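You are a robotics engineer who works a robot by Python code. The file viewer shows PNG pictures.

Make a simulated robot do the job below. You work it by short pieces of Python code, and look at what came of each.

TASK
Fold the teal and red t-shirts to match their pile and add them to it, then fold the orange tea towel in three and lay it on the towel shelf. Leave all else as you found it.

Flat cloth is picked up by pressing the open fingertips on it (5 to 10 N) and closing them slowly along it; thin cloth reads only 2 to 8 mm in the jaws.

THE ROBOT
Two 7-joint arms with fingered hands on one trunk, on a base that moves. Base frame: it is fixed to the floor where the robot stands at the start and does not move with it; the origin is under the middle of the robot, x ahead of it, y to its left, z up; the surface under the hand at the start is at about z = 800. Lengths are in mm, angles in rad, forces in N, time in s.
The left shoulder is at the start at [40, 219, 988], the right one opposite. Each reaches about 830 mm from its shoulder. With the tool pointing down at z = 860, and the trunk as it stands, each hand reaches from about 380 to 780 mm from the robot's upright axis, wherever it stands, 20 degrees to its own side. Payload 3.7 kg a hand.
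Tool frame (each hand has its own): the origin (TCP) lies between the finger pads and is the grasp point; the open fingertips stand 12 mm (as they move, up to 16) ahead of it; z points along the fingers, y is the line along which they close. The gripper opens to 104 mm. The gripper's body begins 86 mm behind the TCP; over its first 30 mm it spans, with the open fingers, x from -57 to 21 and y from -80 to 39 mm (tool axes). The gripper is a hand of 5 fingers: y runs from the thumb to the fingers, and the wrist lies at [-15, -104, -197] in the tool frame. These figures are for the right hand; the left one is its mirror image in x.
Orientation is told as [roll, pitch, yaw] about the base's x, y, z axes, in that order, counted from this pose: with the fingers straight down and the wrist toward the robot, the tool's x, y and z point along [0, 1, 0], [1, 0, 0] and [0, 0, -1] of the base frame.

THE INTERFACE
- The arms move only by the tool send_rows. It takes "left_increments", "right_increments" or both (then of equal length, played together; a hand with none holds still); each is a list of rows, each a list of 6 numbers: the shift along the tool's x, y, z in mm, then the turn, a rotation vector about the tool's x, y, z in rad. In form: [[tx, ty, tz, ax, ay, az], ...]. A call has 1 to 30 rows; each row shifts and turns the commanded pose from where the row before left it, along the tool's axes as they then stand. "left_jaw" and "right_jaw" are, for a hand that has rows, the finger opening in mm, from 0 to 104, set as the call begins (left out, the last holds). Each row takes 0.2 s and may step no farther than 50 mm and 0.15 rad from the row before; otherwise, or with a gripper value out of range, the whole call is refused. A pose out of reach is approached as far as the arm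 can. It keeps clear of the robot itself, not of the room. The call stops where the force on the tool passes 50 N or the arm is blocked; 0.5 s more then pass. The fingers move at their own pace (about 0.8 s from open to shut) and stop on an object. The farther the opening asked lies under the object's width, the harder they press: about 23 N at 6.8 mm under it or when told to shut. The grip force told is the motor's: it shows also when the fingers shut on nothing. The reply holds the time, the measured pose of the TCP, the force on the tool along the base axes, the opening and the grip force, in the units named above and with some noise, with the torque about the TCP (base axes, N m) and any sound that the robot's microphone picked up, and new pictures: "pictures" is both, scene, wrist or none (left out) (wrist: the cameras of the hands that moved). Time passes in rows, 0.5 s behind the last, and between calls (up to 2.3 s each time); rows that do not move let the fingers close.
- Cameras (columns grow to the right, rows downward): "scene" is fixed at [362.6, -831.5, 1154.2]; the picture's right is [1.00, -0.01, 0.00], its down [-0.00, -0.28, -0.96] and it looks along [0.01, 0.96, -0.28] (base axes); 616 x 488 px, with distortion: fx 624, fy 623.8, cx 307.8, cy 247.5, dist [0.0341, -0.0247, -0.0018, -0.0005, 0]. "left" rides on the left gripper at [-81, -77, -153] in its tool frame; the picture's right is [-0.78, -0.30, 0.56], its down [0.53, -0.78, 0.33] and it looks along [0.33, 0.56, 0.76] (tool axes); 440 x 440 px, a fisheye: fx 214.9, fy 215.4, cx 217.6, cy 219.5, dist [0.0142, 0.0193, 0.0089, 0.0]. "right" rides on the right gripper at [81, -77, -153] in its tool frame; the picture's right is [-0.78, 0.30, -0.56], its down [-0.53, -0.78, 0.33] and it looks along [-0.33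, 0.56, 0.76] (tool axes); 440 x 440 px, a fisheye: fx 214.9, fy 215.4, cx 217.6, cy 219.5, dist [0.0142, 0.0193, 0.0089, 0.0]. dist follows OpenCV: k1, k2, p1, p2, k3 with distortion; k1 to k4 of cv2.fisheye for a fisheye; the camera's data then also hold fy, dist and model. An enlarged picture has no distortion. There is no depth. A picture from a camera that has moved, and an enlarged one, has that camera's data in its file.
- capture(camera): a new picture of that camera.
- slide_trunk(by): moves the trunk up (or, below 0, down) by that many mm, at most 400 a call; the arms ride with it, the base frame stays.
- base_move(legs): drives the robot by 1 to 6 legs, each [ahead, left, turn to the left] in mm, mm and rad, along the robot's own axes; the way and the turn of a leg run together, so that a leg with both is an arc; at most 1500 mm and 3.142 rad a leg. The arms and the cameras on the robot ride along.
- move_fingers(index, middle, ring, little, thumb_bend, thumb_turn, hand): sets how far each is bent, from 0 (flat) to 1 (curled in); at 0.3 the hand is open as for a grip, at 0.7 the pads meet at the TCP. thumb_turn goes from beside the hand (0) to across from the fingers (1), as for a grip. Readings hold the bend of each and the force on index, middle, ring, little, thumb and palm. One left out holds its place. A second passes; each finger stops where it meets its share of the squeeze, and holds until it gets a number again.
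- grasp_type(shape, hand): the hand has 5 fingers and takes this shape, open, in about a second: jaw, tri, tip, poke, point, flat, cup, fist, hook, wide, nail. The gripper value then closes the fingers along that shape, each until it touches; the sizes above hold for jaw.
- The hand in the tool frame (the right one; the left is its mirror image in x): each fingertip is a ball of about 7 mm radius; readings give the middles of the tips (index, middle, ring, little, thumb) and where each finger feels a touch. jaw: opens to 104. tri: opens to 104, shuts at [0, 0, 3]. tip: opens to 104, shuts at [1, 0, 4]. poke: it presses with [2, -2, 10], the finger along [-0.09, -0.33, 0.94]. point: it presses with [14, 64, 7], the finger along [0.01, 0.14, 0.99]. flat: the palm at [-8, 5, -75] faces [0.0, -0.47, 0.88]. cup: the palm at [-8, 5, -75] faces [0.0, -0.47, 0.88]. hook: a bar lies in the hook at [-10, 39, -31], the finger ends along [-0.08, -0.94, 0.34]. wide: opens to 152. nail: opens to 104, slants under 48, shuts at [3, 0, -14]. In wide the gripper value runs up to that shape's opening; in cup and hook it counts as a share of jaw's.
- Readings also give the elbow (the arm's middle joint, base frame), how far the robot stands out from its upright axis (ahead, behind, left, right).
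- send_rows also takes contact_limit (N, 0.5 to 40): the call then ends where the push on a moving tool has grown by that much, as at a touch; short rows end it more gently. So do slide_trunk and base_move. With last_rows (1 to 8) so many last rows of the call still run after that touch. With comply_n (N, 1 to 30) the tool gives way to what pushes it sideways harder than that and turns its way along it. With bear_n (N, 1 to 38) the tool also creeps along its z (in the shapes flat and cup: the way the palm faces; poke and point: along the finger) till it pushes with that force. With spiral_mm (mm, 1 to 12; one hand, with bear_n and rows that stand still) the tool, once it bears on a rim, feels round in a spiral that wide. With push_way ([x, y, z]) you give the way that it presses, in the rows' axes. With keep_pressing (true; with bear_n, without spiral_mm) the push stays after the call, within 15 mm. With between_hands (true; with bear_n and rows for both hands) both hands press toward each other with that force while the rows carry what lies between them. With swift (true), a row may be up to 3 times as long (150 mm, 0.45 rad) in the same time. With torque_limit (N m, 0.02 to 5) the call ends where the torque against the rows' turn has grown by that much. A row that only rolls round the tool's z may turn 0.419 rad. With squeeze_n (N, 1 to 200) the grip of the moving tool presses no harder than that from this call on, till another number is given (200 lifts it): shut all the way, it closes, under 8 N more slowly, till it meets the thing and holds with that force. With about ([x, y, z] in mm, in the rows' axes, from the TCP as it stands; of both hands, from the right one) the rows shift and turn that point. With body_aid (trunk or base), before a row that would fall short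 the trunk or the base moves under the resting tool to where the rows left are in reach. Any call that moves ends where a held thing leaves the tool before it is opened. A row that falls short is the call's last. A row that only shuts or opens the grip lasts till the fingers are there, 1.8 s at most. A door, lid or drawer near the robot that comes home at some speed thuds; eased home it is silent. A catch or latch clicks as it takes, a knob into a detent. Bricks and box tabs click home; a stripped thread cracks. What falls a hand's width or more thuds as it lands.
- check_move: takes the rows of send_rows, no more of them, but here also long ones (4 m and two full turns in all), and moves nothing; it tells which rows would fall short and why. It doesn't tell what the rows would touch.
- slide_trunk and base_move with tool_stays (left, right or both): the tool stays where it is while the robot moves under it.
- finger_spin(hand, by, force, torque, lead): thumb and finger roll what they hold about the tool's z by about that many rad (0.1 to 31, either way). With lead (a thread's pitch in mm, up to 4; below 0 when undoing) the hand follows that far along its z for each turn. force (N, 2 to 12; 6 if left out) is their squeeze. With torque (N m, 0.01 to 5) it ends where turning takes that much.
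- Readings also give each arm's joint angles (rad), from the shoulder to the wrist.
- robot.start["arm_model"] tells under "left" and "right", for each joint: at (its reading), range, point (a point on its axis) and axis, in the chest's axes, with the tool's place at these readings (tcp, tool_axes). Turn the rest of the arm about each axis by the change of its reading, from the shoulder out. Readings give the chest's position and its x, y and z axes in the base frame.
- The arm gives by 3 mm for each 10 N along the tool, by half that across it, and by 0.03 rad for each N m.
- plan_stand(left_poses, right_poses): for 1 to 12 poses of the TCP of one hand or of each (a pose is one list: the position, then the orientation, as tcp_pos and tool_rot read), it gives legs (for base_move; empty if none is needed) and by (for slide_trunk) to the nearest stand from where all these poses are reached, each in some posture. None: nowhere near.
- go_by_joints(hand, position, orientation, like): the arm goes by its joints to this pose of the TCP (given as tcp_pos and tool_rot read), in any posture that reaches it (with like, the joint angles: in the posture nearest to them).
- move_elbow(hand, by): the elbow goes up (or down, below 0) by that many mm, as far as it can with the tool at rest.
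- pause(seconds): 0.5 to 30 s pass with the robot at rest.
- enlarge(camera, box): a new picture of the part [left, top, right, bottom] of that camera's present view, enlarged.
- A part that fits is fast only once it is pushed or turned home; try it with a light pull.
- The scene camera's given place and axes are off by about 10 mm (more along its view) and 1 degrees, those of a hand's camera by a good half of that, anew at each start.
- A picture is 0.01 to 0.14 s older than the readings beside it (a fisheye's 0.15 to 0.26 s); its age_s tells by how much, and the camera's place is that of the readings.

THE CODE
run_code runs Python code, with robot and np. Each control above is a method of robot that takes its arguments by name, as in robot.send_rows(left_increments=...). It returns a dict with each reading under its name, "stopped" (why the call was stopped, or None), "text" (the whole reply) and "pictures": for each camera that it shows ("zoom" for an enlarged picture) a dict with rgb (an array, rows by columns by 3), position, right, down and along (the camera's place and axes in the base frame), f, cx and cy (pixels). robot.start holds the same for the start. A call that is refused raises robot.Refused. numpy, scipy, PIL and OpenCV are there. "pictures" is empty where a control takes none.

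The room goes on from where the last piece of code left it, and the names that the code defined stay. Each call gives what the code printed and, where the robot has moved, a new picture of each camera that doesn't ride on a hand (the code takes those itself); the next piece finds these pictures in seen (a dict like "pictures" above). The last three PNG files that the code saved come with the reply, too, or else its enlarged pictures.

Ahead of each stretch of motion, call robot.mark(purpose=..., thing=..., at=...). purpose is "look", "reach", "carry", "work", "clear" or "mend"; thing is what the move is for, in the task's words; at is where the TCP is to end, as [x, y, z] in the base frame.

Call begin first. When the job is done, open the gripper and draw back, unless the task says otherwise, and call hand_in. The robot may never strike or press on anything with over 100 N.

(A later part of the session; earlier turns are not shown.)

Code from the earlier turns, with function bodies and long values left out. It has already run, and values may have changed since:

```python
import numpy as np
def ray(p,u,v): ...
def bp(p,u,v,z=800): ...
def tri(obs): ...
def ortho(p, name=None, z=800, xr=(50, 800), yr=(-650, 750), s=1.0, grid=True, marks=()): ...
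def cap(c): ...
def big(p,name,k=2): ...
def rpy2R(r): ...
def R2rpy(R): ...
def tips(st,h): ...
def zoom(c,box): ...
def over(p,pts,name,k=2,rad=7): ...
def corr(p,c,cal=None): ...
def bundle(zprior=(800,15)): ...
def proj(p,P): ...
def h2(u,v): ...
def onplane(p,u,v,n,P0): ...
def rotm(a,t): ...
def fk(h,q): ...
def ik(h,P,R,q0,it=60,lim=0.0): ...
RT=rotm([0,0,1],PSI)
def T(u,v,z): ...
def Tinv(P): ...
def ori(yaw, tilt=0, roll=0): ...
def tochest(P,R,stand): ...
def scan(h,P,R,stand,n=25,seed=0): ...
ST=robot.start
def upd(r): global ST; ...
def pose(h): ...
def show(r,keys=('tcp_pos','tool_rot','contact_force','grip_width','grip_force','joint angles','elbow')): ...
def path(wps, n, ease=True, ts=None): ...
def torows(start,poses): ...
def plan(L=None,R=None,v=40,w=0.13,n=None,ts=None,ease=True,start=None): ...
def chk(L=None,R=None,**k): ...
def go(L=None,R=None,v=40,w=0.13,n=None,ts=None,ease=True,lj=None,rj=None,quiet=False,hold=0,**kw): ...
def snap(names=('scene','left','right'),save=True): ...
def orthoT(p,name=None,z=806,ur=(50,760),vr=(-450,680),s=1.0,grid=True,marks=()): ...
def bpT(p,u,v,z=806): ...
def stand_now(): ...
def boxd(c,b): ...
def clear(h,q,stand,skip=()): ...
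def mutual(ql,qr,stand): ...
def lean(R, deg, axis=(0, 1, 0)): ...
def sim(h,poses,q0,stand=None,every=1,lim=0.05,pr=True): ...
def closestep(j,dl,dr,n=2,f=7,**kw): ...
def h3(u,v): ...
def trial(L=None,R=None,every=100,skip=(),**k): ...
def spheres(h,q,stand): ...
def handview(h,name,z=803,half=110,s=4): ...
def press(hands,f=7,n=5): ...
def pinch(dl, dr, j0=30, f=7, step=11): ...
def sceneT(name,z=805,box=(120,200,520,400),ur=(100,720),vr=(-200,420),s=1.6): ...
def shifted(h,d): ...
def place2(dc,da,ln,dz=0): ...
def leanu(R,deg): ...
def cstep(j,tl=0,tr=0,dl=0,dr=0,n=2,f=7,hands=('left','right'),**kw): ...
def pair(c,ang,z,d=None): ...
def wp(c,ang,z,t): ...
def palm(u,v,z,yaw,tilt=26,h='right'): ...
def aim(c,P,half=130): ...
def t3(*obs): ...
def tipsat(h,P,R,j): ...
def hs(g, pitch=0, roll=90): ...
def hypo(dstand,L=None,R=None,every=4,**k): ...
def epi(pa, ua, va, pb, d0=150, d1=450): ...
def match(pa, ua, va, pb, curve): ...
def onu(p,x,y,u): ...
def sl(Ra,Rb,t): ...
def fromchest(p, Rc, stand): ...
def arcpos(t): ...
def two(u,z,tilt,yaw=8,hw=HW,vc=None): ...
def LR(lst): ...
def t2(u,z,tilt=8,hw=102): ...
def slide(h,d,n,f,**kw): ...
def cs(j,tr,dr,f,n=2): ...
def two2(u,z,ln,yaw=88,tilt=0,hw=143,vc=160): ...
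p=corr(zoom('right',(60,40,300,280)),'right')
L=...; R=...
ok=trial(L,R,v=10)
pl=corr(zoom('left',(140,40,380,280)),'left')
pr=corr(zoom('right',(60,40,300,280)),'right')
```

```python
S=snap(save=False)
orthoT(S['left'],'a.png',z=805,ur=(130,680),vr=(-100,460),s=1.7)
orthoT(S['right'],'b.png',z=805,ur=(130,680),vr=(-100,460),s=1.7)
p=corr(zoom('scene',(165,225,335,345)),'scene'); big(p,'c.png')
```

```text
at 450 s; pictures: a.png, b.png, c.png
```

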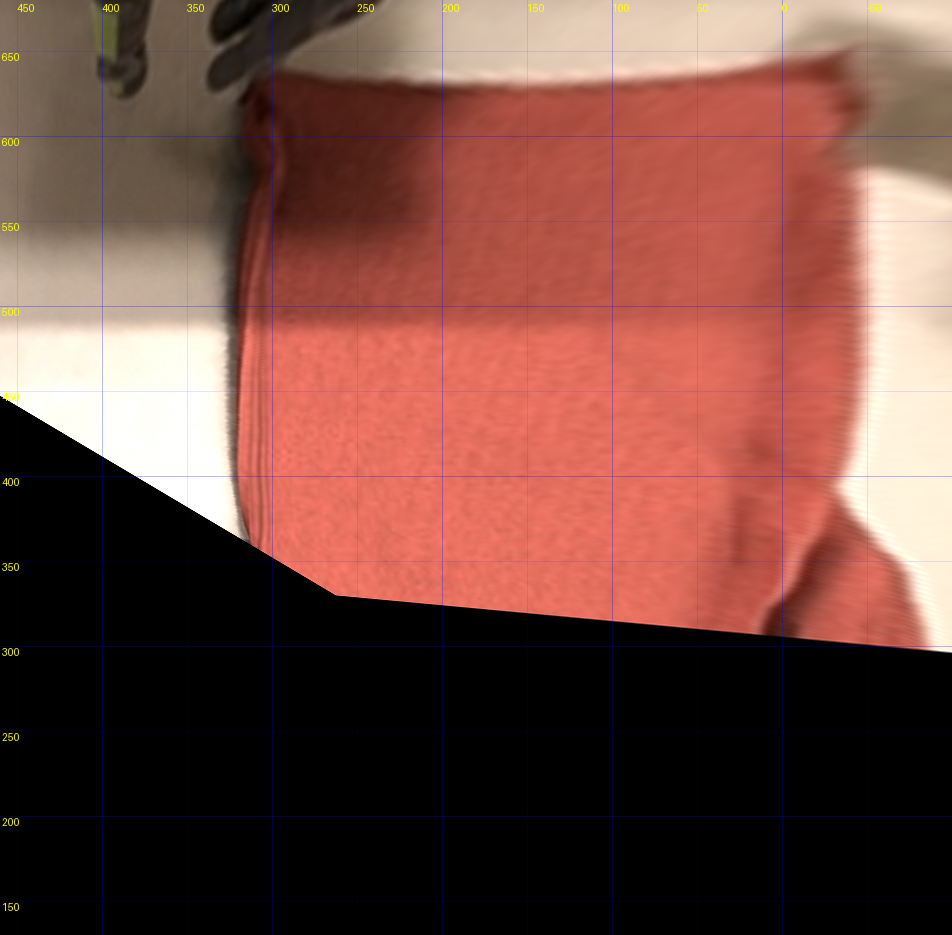

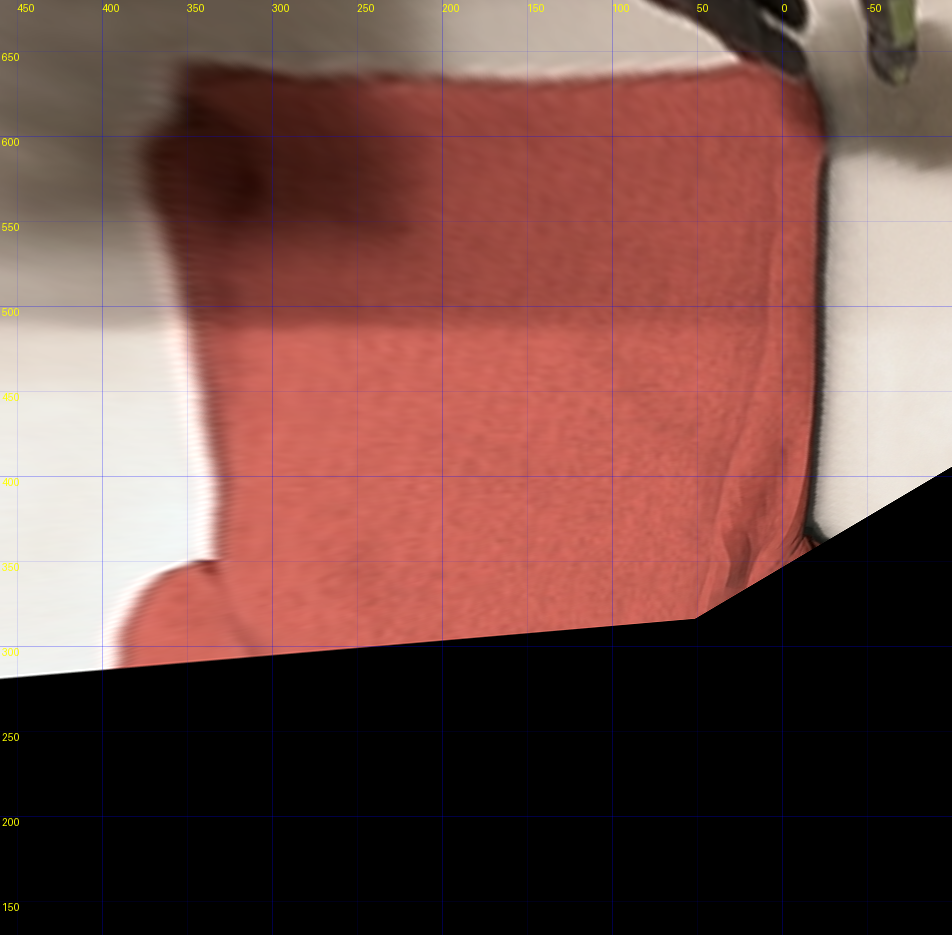

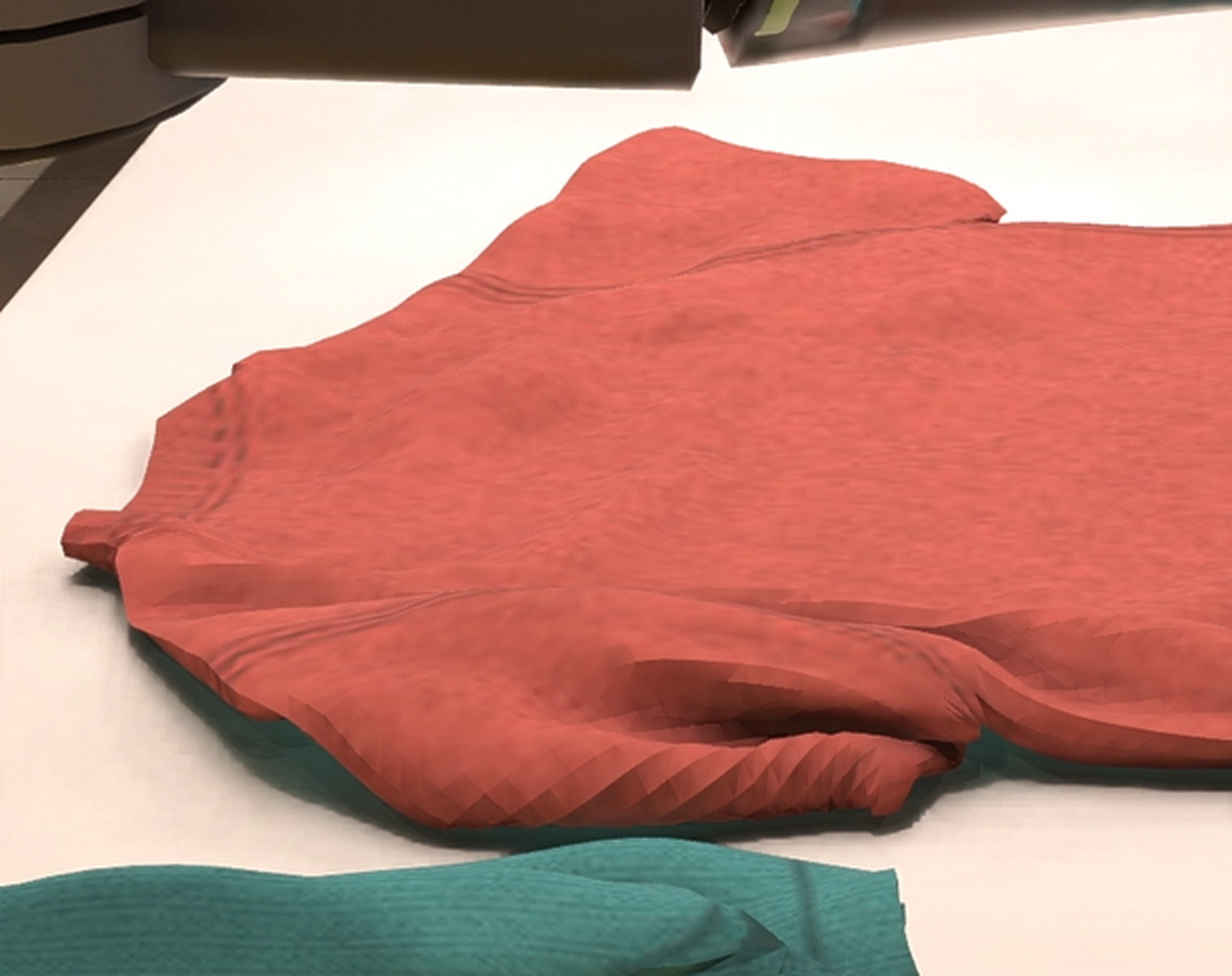

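```python
robot.mark(purpose='reach',thing='red t-shirt',at=T(285,365,826).tolist())
L=[(T(598,340,850),lean(ori(-80),-22))]
R=[(T(470,20,890),ori(72)),(T(345,130,900),ori(66))]
L=[(T(598,360,850),lean(ori(-80),-20)),(T(598,330,845),lean(ori(-80),-22))]
ok=trial(L,R); print(ok)
if ok[0] and ok[1]>15 and ok[2]>20:
    go(L,R,lj=36,rj=40)
pa=corr(zoom('right',(0,0,440,440)),'right')
orthoT(pa,'a.png',z=805,ur=(130,680),vr=(-100,460),s=1.7); big(pa,'b.png')
handview('left','c.png')
```

```text
clear {'left': ((40, 'wrist', 'shelf'), 0), 'right': ((79, 'fingers', 'wall'), 0)} mutual ((196, 'knuckle', 'fingers'), 9) end q {'left': [1.34, 0.67, -1.45, 1.16, 1.9, -0.81, -1.26], 'right': [1.44, 0.71, -1.49, 2.12, 1.31, -0.99, 0.3]}
11 rows; every row is in reach
left fingertips at the last pose, as now bent (base frame): [[619.0, 263.0, 840.0], [635.0, 264.0, 847.0], [648.0, 267.0, 856.0], [659.0, 267.0, 873.0], [621.0, 305.0, 840.0]]
right fingertips at the last pose, as now bent (base frame): [[358.0, 125.0, 894.0], [373.0, 117.0, 894.0], [388.0, 109.0, 898.0], [402.0, 103.0, 910.0], [344.0, 86.0, 895.0]]
(True, 40, 196)
t 452.8 stopped: None base [-33.8, 156.8, -0.079] chest [-29.1, 157.6, 1115.2]
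  left T [599.0, 330.0, 844.0] tcp_pos=[621.4, 284.8, 844.1] tool_rot=[0.379, -0.066, -1.487] contact_force=[-1.0, 0.3, 0.9] grip_width=33.8 grip_force=0.1 joint angles=[1.33, 0.658, -1.431, 1.15, 1.887, -0.819, -1.257] elbow=[292.2, 533.1, 1057.4]
  right T [346.0, 130.0, 898.0] tcp_pos=[354.2, 104.0, 898.4] tool_rot=[-0.008, 0.003, 1.083] contact_force=[0.9, 0.6, 0.0] grip_width=38.1 grip_force=0.0 joint angles=[1.428, 0.714, -1.477, 2.133, 1.29, -1.009, 0.3] elbow=[226.5, -275.8, 1080.9]
   left joints allow a turn about the tool's z of: [0.873, -0.349] | right joints allow a turn about the tool's z of: [2.443, -3.316]
at 453 s; pictures: scene, a.png, b.png, c.png
```

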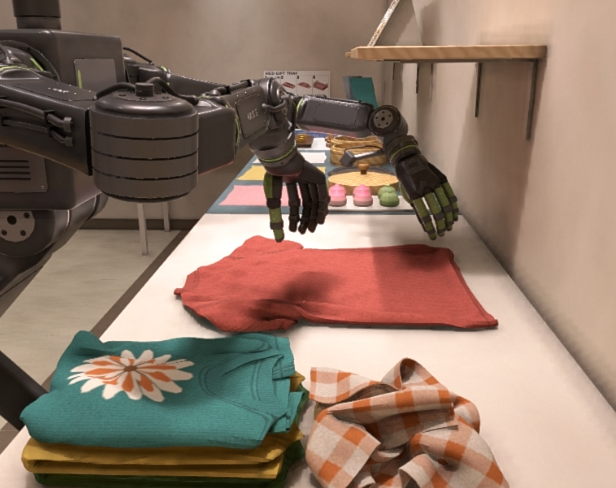

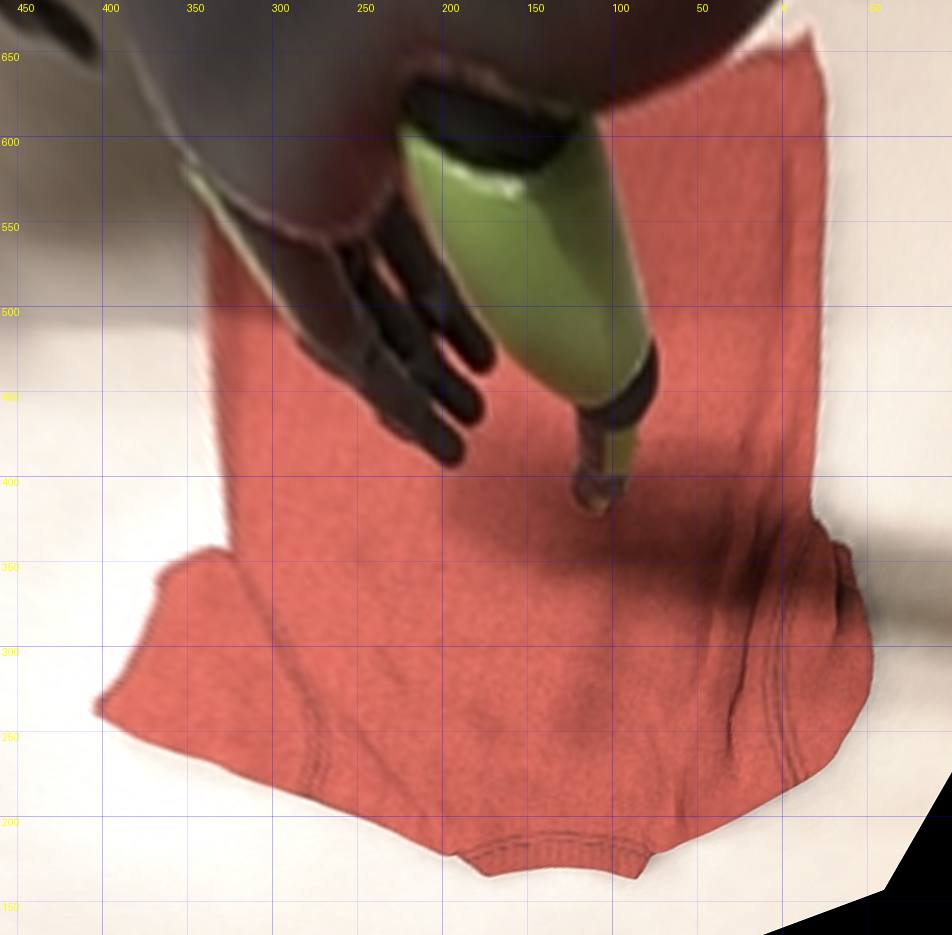

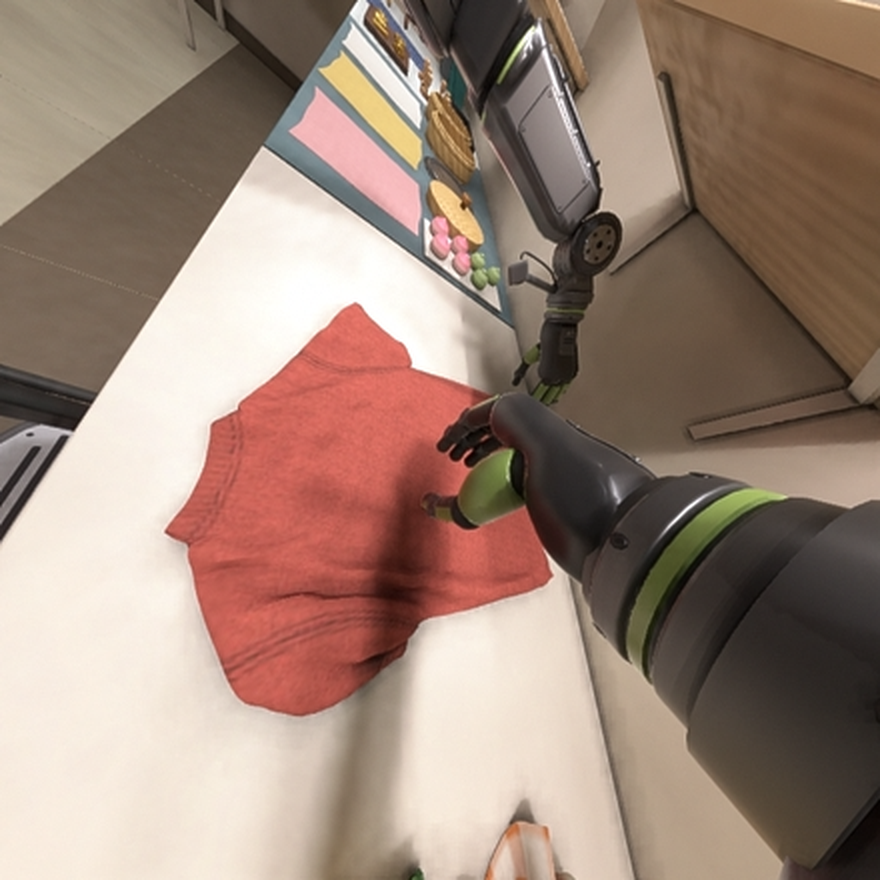

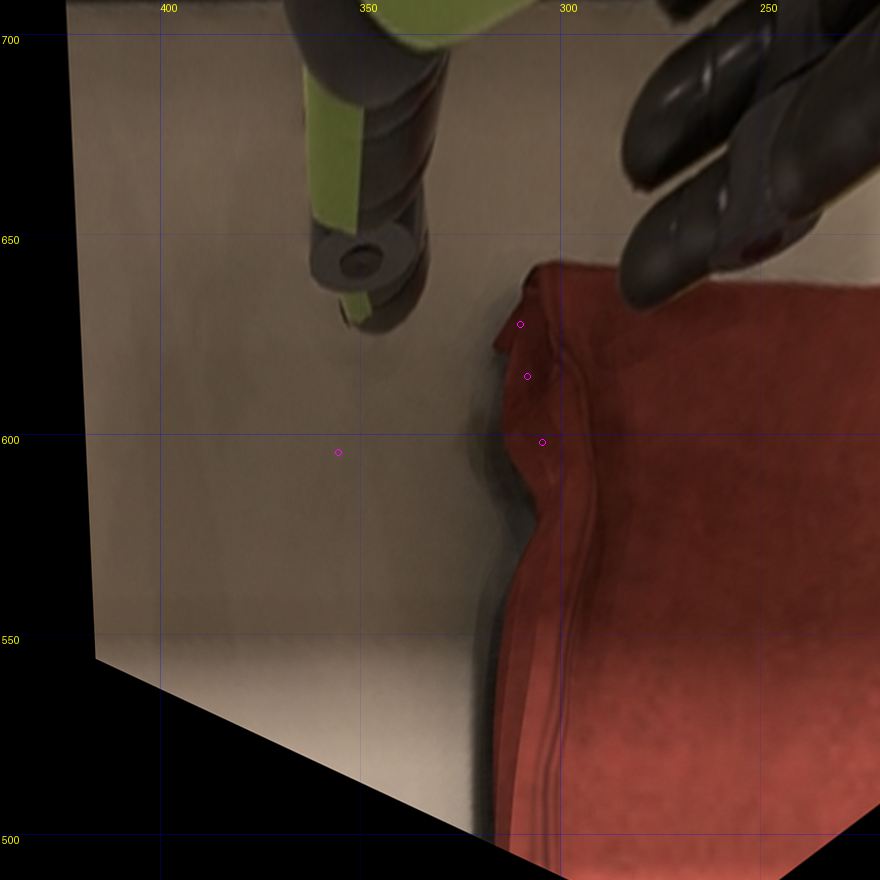

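```python
RL=lean(ori(-82,2),-22); RR=ori(66)
L=[(T(602,312,836),RL),(T(604,302,826),RL)]
R=[(T(290,330,870),RR),(T(282,366,826),RR)]
ok=trial(L,R,ts=[0.7,1]); print(ok)
print(tipsat('left',*L[-1],28),tipsat('right',*R[-1],40))
if ok[0] and ok[1]>15 and ok[2]>20:
    go(L,R,ts=[0.7,1],lj=28,rj=40)
handview('left','a.png'); handview('right','b.png')
print(np.round([Tinv(t) for t in tips(ST,'left')]),np.round([Tinv(t) for t in tips(ST,'right')]))
```

```text
Traceback (most recent call last):
  File "code166", line 4, in <module>
    ok=trial(L,R,ts=[0.7,1]); print(ok)
  File "code24", line 4, in trial
    rows,PP=plan(L,R,**k); n=len(list(rows.values())[0]); sd=stand_now(); Q={}
            ~~~~^^^^^^^^^
  File "code11", line 41, in plan
    PP={h:path(W[h],m,ease,ts) for h in W}; rows={h:torows(W[h][0],PP[h]) for h in W}
          ~~~~^^^^^^^^^^^^^^^^
  File "code11", line 29, in path
    pp=PchipInterpolator(ts,P)(s); rr=Slerp(ts,Rs)(s).as_matrix()
       ~~~~~~~~~~~~~~~~~^^^^^^
ValueError: The length of `y` along `axis`=0 doesn't match the length of `x`
at 453 s; pictures: none, as the robot has not moved
```

```python
ok=trial(L,R,ts=[0,0.7,1]); print(ok)
print(tipsat('left',*L[-1],28),tipsat('right',*R[-1],40))
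if ok[0] and ok[1]>15 and ok[2]>20:
    go(L,R,ts=[0,0.7,1],lj=28,rj=40)
handview('left','a.png'); handview('right','b.png')
print(np.round([Tinv(t) for t in tips(ST,'left')]),np.round([Tinv(t) for t in tips(ST,'right')]))
```

```text
clear {'left': ((51, 'wrist', 'shelf'), 0), 'right': ((75, 'knuckle', 'table'), 11)} mutual ((78, 'fore', 'knuckle'), 9) end q {'left': [1.29, 0.59, -1.41, 1.07, 1.92, -0.81, -1.34], 'right': [1.3, -0.06, -1.64, 1.73, 0.87, -1.06, 0.76]}
12 rows; every row is in reach
left fingertips at the last pose, as now bent (base frame): [[622.0, 230.0, 822.0], [638.0, 232.0, 829.0], [651.0, 233.0, 838.0], [662.0, 233.0, 856.0], [625.0, 281.0, 821.0]]
right fingertips at the last pose, as now bent (base frame): [[316.0, 371.0, 824.0], [331.0, 363.0, 824.0], [346.0, 355.0, 827.0], [360.0, 350.0, 839.0], [295.0, 320.0, 824.0]]
(True, 51, 78)
[[602. 280. 823.]
 [618. 282. 828.]
 [632. 285. 838.]
 [640. 287. 859.]
 [602. 323. 822.]] [[288. 394. 823.]
 [303. 387. 822.]
 [319. 380. 826.]
 [332. 374. 843.]
 [271. 341. 824.]]
t 456.3 stopped: None base [-33.8, 156.8, -0.079] chest [-29.3, 158.8, 1114.4]
  left T [604.0, 301.0, 827.0] tcp_pos=[624.8, 255.1, 827.0] tool_rot=[0.376, -0.089, -1.524] contact_force=[0.0, 0.6, -0.5] grip_width=27.5 grip_force=0.0 joint angles=[1.292, 0.576, -1.403, 1.072, 1.906, -0.813, -1.325] elbow=[302.4, 508.4, 1041.0]
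  right T [282.0, 366.0, 827.0] tcp_pos=[308.3, 343.7, 827.2] tool_rot=[0.0, -0.002, 1.076] contact_force=[-0.6, 0.8, -0.5] grip_width=38.1 grip_force=0.1 joint angles=[1.307, -0.056, -1.634, 1.742, 0.867, -1.07, 0.77] elbow=[295.9, -50.4, 1031.8]
   left joints allow a turn about the tool's z of: [0.873, -0.349] | right joints allow a turn about the tool's z of: [1.047, -1.571]
[[602. 279. 823.]
 [619. 281. 829.]
 [632. 285. 838.]
 [642. 285. 856.]
 [602. 321. 822.]] [[288. 393. 823.]
 [303. 386. 823.]
 [319. 379. 828.]
 [333. 374. 839.]
 [270. 340. 824.]]
at 456 s; pictures: scene, a.png, b.png
```

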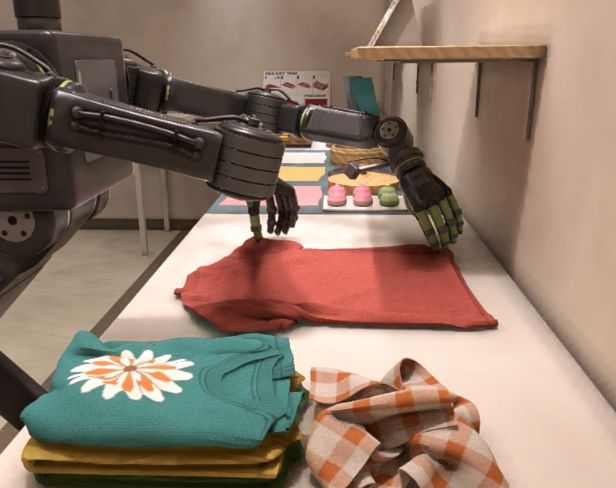

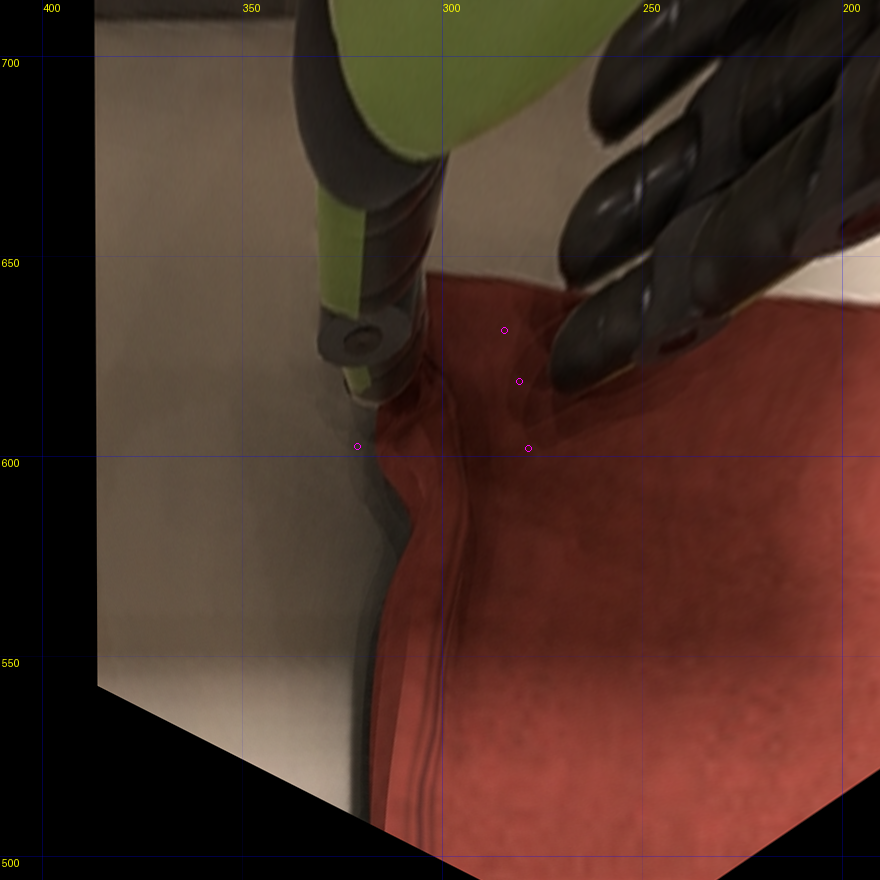

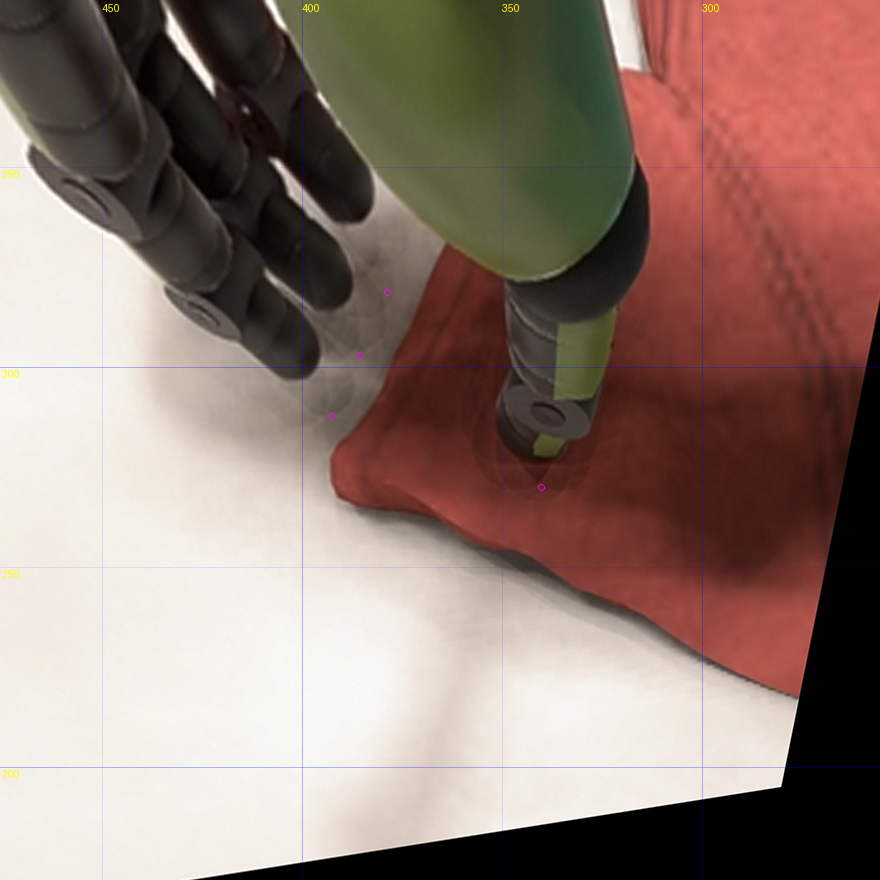

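```python
robot.mark(purpose='work',thing='red t-shirt',at=T(291,361,812).tolist())
go([(T(607,306,816),RL)],[(T(291,361,817),RR)],quiet=True)
cstep(28,n=3,f=7,hands=('left',),squeeze_n=22) if False else None
def cs2(jl,jr,n=2,f=7,dl=0,dr=0,**kw):
    r=upd(robot.send_rows(left_increments=[[0,dl/n,0,0,0,0]]*n,right_increments=[[0,dr/n,0,0,0,0]]*n,left_jaw=jl,right_jaw=jr,bear_n=f,**kw))
    print(jl,jr,[(h[0],r[h+'_contact_force'][2],r[h+'_grip_width'],r[h+'_grip_force'],np.round(tips(ST,h)[[0,1,4],2]-7,1).tolist()) for h in ('left','right')],r['stopped']); return r
cs2(28,40,n=3,squeeze_n=22)
cs2(21,30); cs2(14,20); cs2(7,10); cs2(0,0,n=3)
(PL,RL_),(PR,RR_)=pose('left'),pose('right')
go([(PL+RT@np.array([0,-4,18.]),RL_)],[(PR+RT@np.array([0,-6,28.]),RR_)],v=12)
p=corr(zoom('scene',(160,180,520,350)),'scene'); big(p,'a.png')
handview('left','b.png'); handview('right','c.png')
```

```text
28 40 [('l', 7.5, 28.3, 0.1, [801.9, 808.4, 802.5]), ('r', 7.4, 38.7, 0.0, [801.8, 801.2, 802.4])] None
21 30 [('l', 7.5, 13.6, 0.9, [803.2, 808.5, 804.4]), ('r', 9.1, 20.4, 1.2, [802.3, 802.0, 803.8])] None
14 20 [('l', 7.9, 14.8, 0.1, [803.5, 809.1, 804.4]), ('r', 9.7, 20.0, 0.1, [800.3, 800.4, 801.4])] None
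7 10 [('l', 8.7, 7.7, 9.0, [802.1, 807.9, 804.2]), ('r', 6.5, 8.3, 3.4, [802.3, 802.0, 804.0])] None
0 0 [('l', 7.1, 5.1, 22.0, [801.7, 808.4, 804.3]), ('r', 6.4, 5.8, 22.0, [802.1, 801.6, 804.5])] None
t 464.8 stopped: None base [-33.8, 156.8, -0.079] chest [-29.2, 158.7, 1114.6]
  left T [611.0, 302.0, 825.0] tcp_pos=[631.4, 256.4, 825.3] tool_rot=[0.385, -0.08, -1.525] contact_force=[0.4, -0.2, 0.2] grip_width=5.0 grip_force=9.9 joint angles=[1.286, 0.557, -1.388, 1.033, 1.897, -0.824, -1.347] elbow=[302.9, 506.3, 1041.4]
  right T [291.0, 357.0, 837.0] tcp_pos=[316.4, 334.1, 836.7] tool_rot=[0.004, 0.0, 1.075] contact_force=[-0.1, 0.1, 0.2] grip_width=3.9 grip_force=22.0 joint angles=[1.265, -0.021, -1.562, 1.756, 0.876, -1.119, 0.696] elbow=[295.3, -62.1, 1021.0]
   left joints allow a turn about the tool's z of: [0.698, -0.349] | right joints allow a turn about the tool's z of: [1.222, -1.745]
at 466 s; pictures: scene, a.png, b.png, c.png
```

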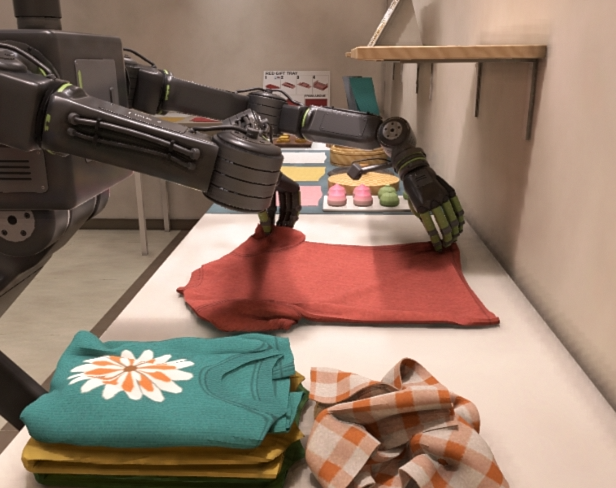

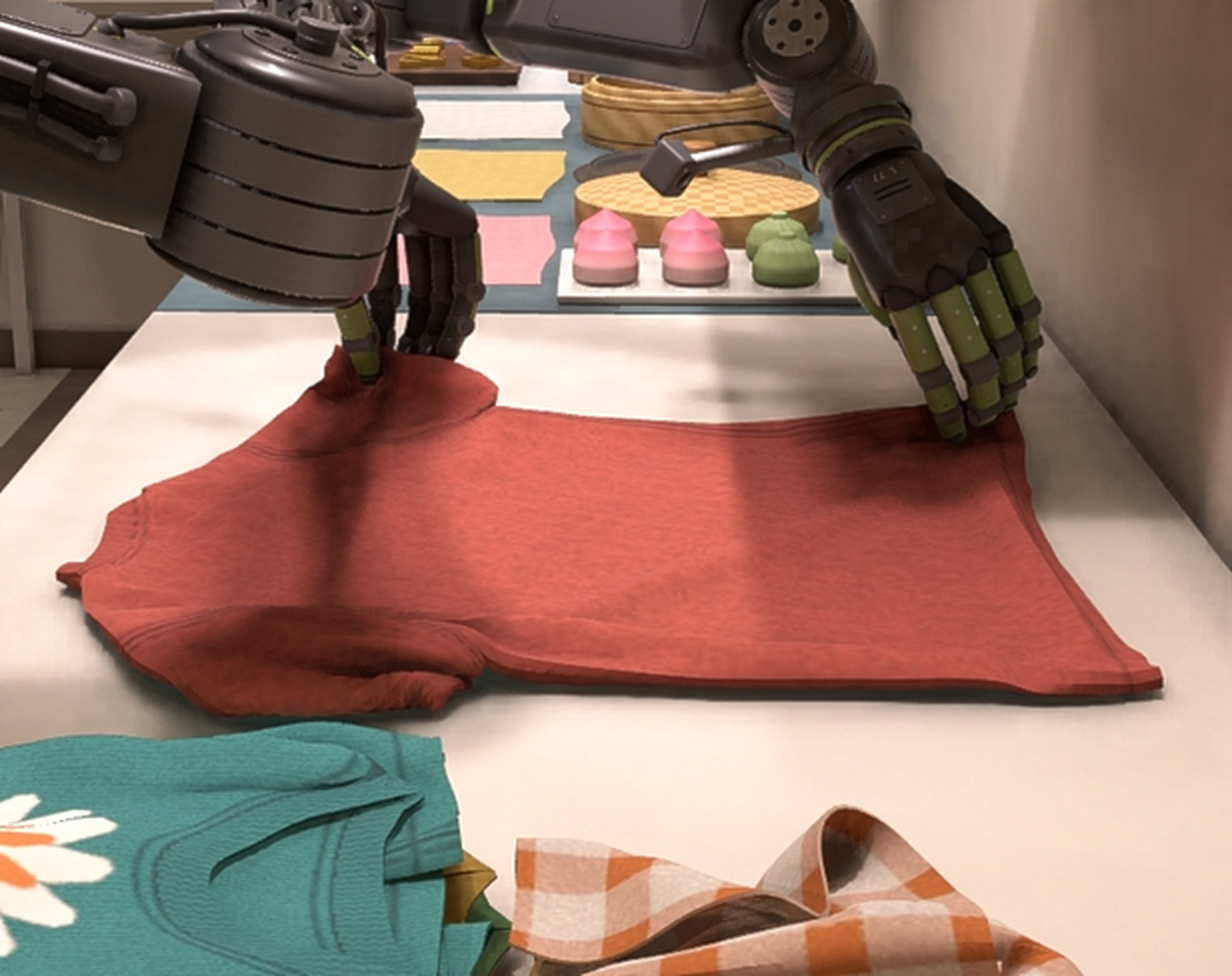

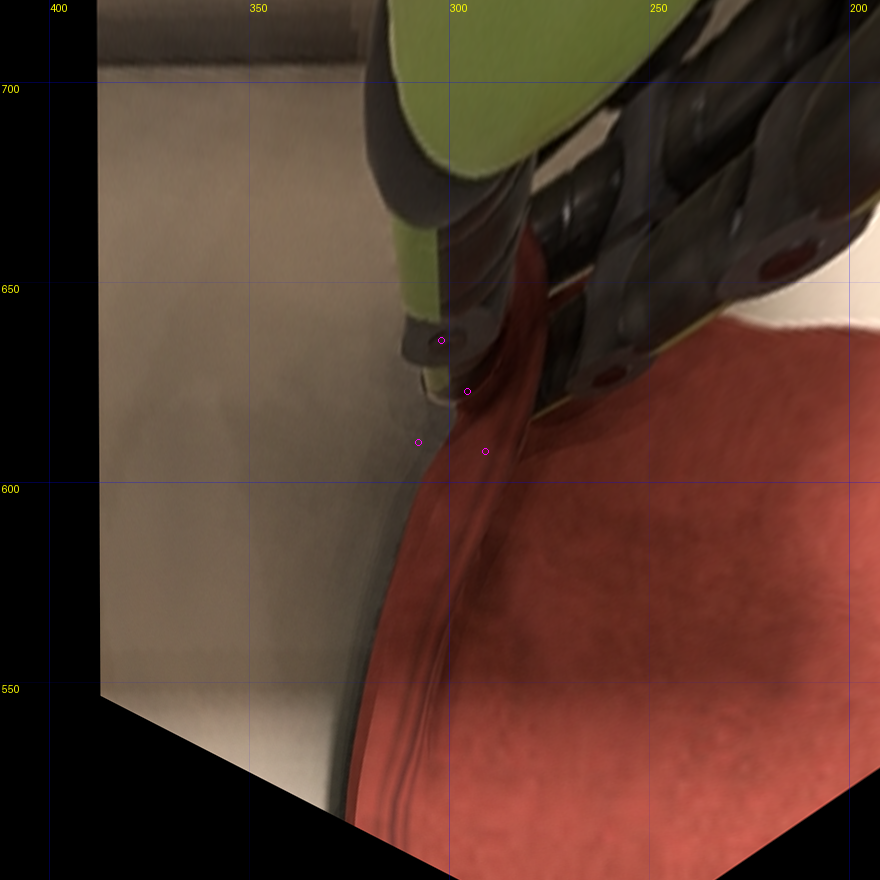

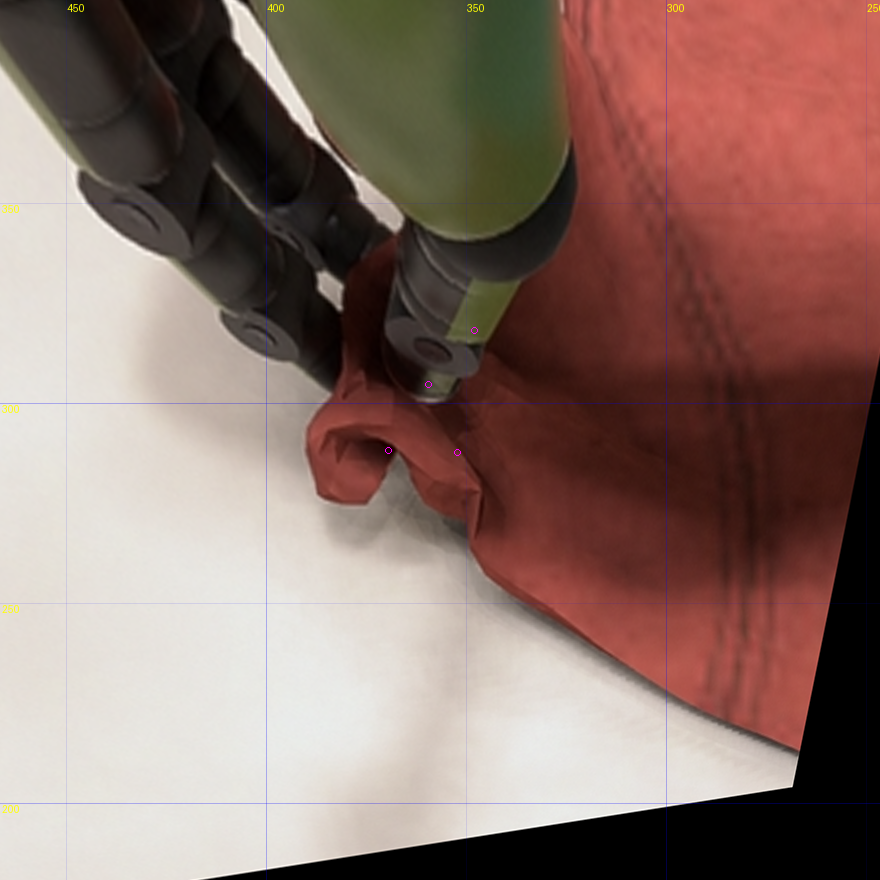

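```python
sceneT('a.png',box=(140,200,520,360),ur=(100,720),vr=(-150,480),s=1.4)
S=snap(save=False)
orthoT(S['left'],'b.png',z=805,ur=(130,680),vr=(-100,460),s=1.7)
orthoT(S['right'],'c.png',z=805,ur=(130,680),vr=(-100,460),s=1.7)
```

```text
at 466 s; pictures: a.png, b.png, c.png
```

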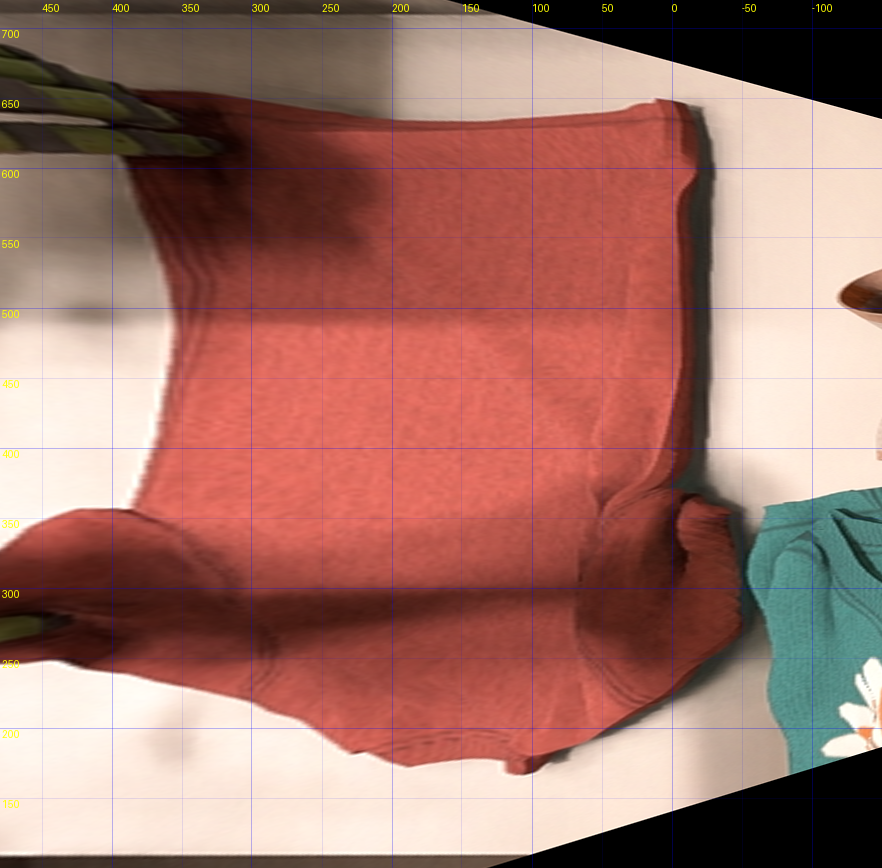

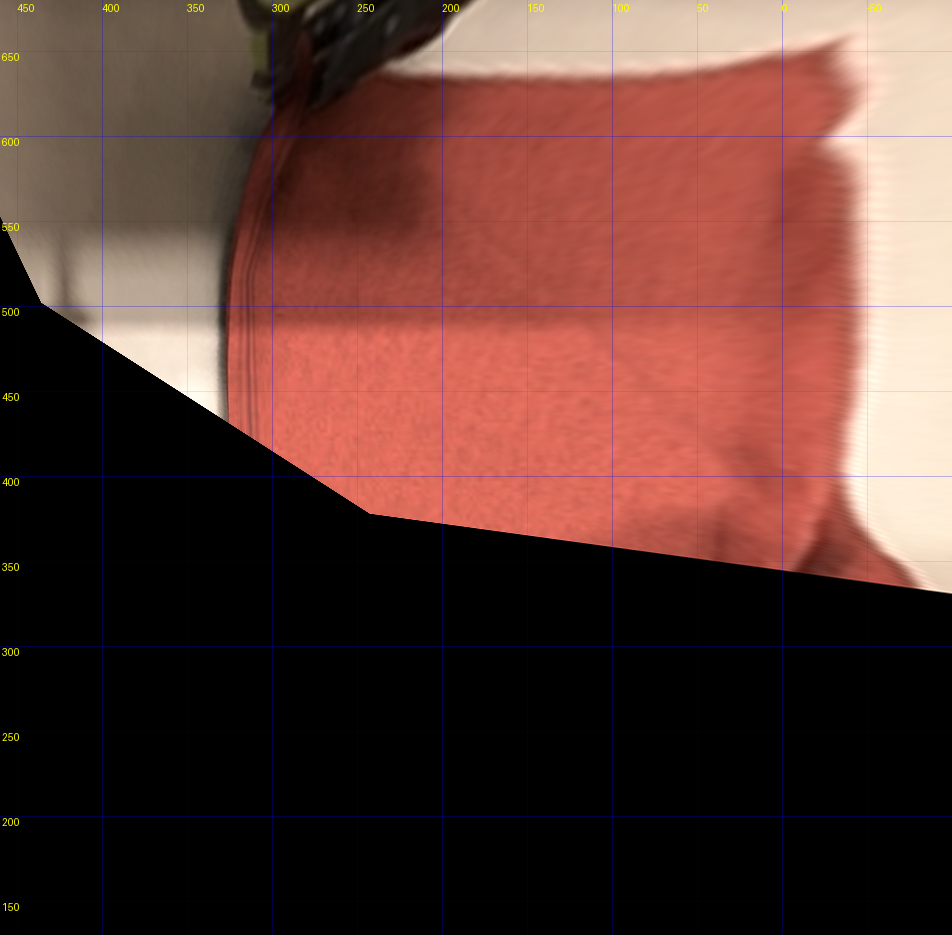

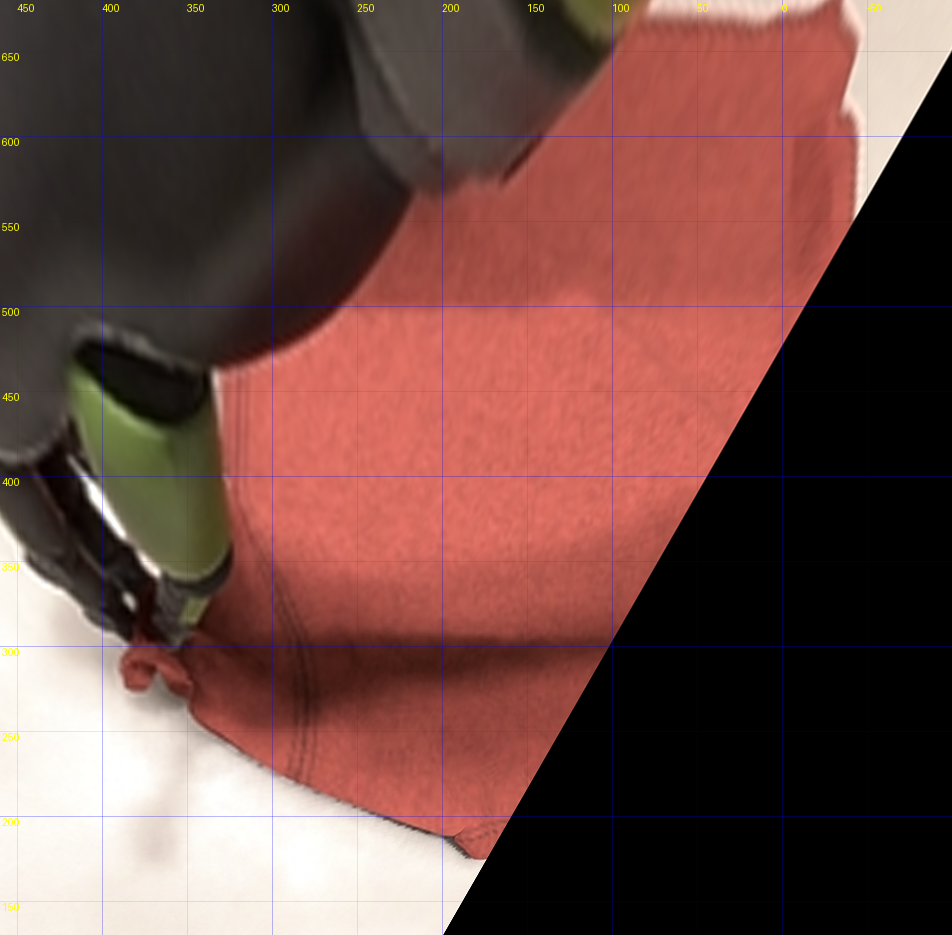

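```python
robot.mark(purpose='work',thing='red t-shirt',at=T(290,145,830).tolist())
L=[];R=[]
for th,yw,tl,tr in [(45,70,0,4),(90,76,-5,9),(135,83,-10,15),(163,88,-14,20)]:
    a=np.radians(th)
    L.append((T(611,254+48*np.cos(a),816+38*np.sin(a)),lean(ori(-82,tl),-27)))
    R.append((T(290,247+108*np.cos(a),813+82*np.sin(a)),ori(yw,tr)))
ok=trial(L,R,v=22); print(ok)
if ok[0] and ok[1]>15 and ok[2]>20:
    go(L,R,v=22)
S=snap(save=False)
p=corr(zoom('scene',(160,180,520,350)),'scene'); big(p,'a.png')
orthoT(S['left'],'b.png',z=808,ur=(130,680),vr=(-100,460),s=1.7)
orthoT(S['right'],'c.png',z=808,ur=(130,680),vr=(-100,460),s=1.7)
```

```text
clear {'left': ((38, 'wrist', 'shelf'), 7), 'right': ((80, 'fore', 'pile'), 14)} mutual ((75, 'fore', 'knuckle'), 0) end q {'left': [1.45, 0.32, -1.68, 1.1, 1.44, -0.75, -0.68], 'right': [1.13, 0.87, -1.53, 2.13, 1.63, -0.54, -0.54]}
15 rows; every row is in reach
left fingertips at the last pose, as now bent (base frame): [[622.0, 153.0, 819.0], [637.0, 156.0, 828.0], [649.0, 160.0, 839.0], [658.0, 157.0, 856.0], [624.0, 167.0, 827.0]]
right fingertips at the last pose, as now bent (base frame): [[294.0, 133.0, 836.0], [313.0, 130.0, 836.0], [329.0, 122.0, 837.0], [344.0, 117.0, 849.0], [300.0, 117.0, 834.0]]
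(True, 38, 75)
t 470.2 stopped: None base [-33.8, 156.8, -0.079] chest [-29.2, 156.6, 1115.3]
  left T [611.0, 208.0, 828.0] tcp_pos=[624.6, 162.3, 828.0] tool_rot=[0.48, 0.154, -1.415] contact_force=[0.4, -0.4, 0.1] grip_width=4.4 grip_force=10.0 joint angles=[1.449, 0.328, -1.667, 1.117, 1.429, -0.745, -0.691] elbow=[333.6, 434.2, 1077.3]
  right T [291.0, 143.0, 835.0] tcp_pos=[300.8, 121.4, 835.4] tool_rot=[0.003, -0.351, 1.463] contact_force=[-0.4, -0.1, -0.2] grip_width=3.7 grip_force=22.1 joint angles=[1.117, 0.873, -1.511, 2.129, 1.614, -0.546, -0.536] elbow=[172.2, -308.2, 1022.1]
   left joints allow a turn about the tool's z of: [0.698, -2.618] | right joints allow a turn about the tool's z of: [0.0, -3.316]
at 471 s; pictures: scene, a.png, b.png, c.png
```

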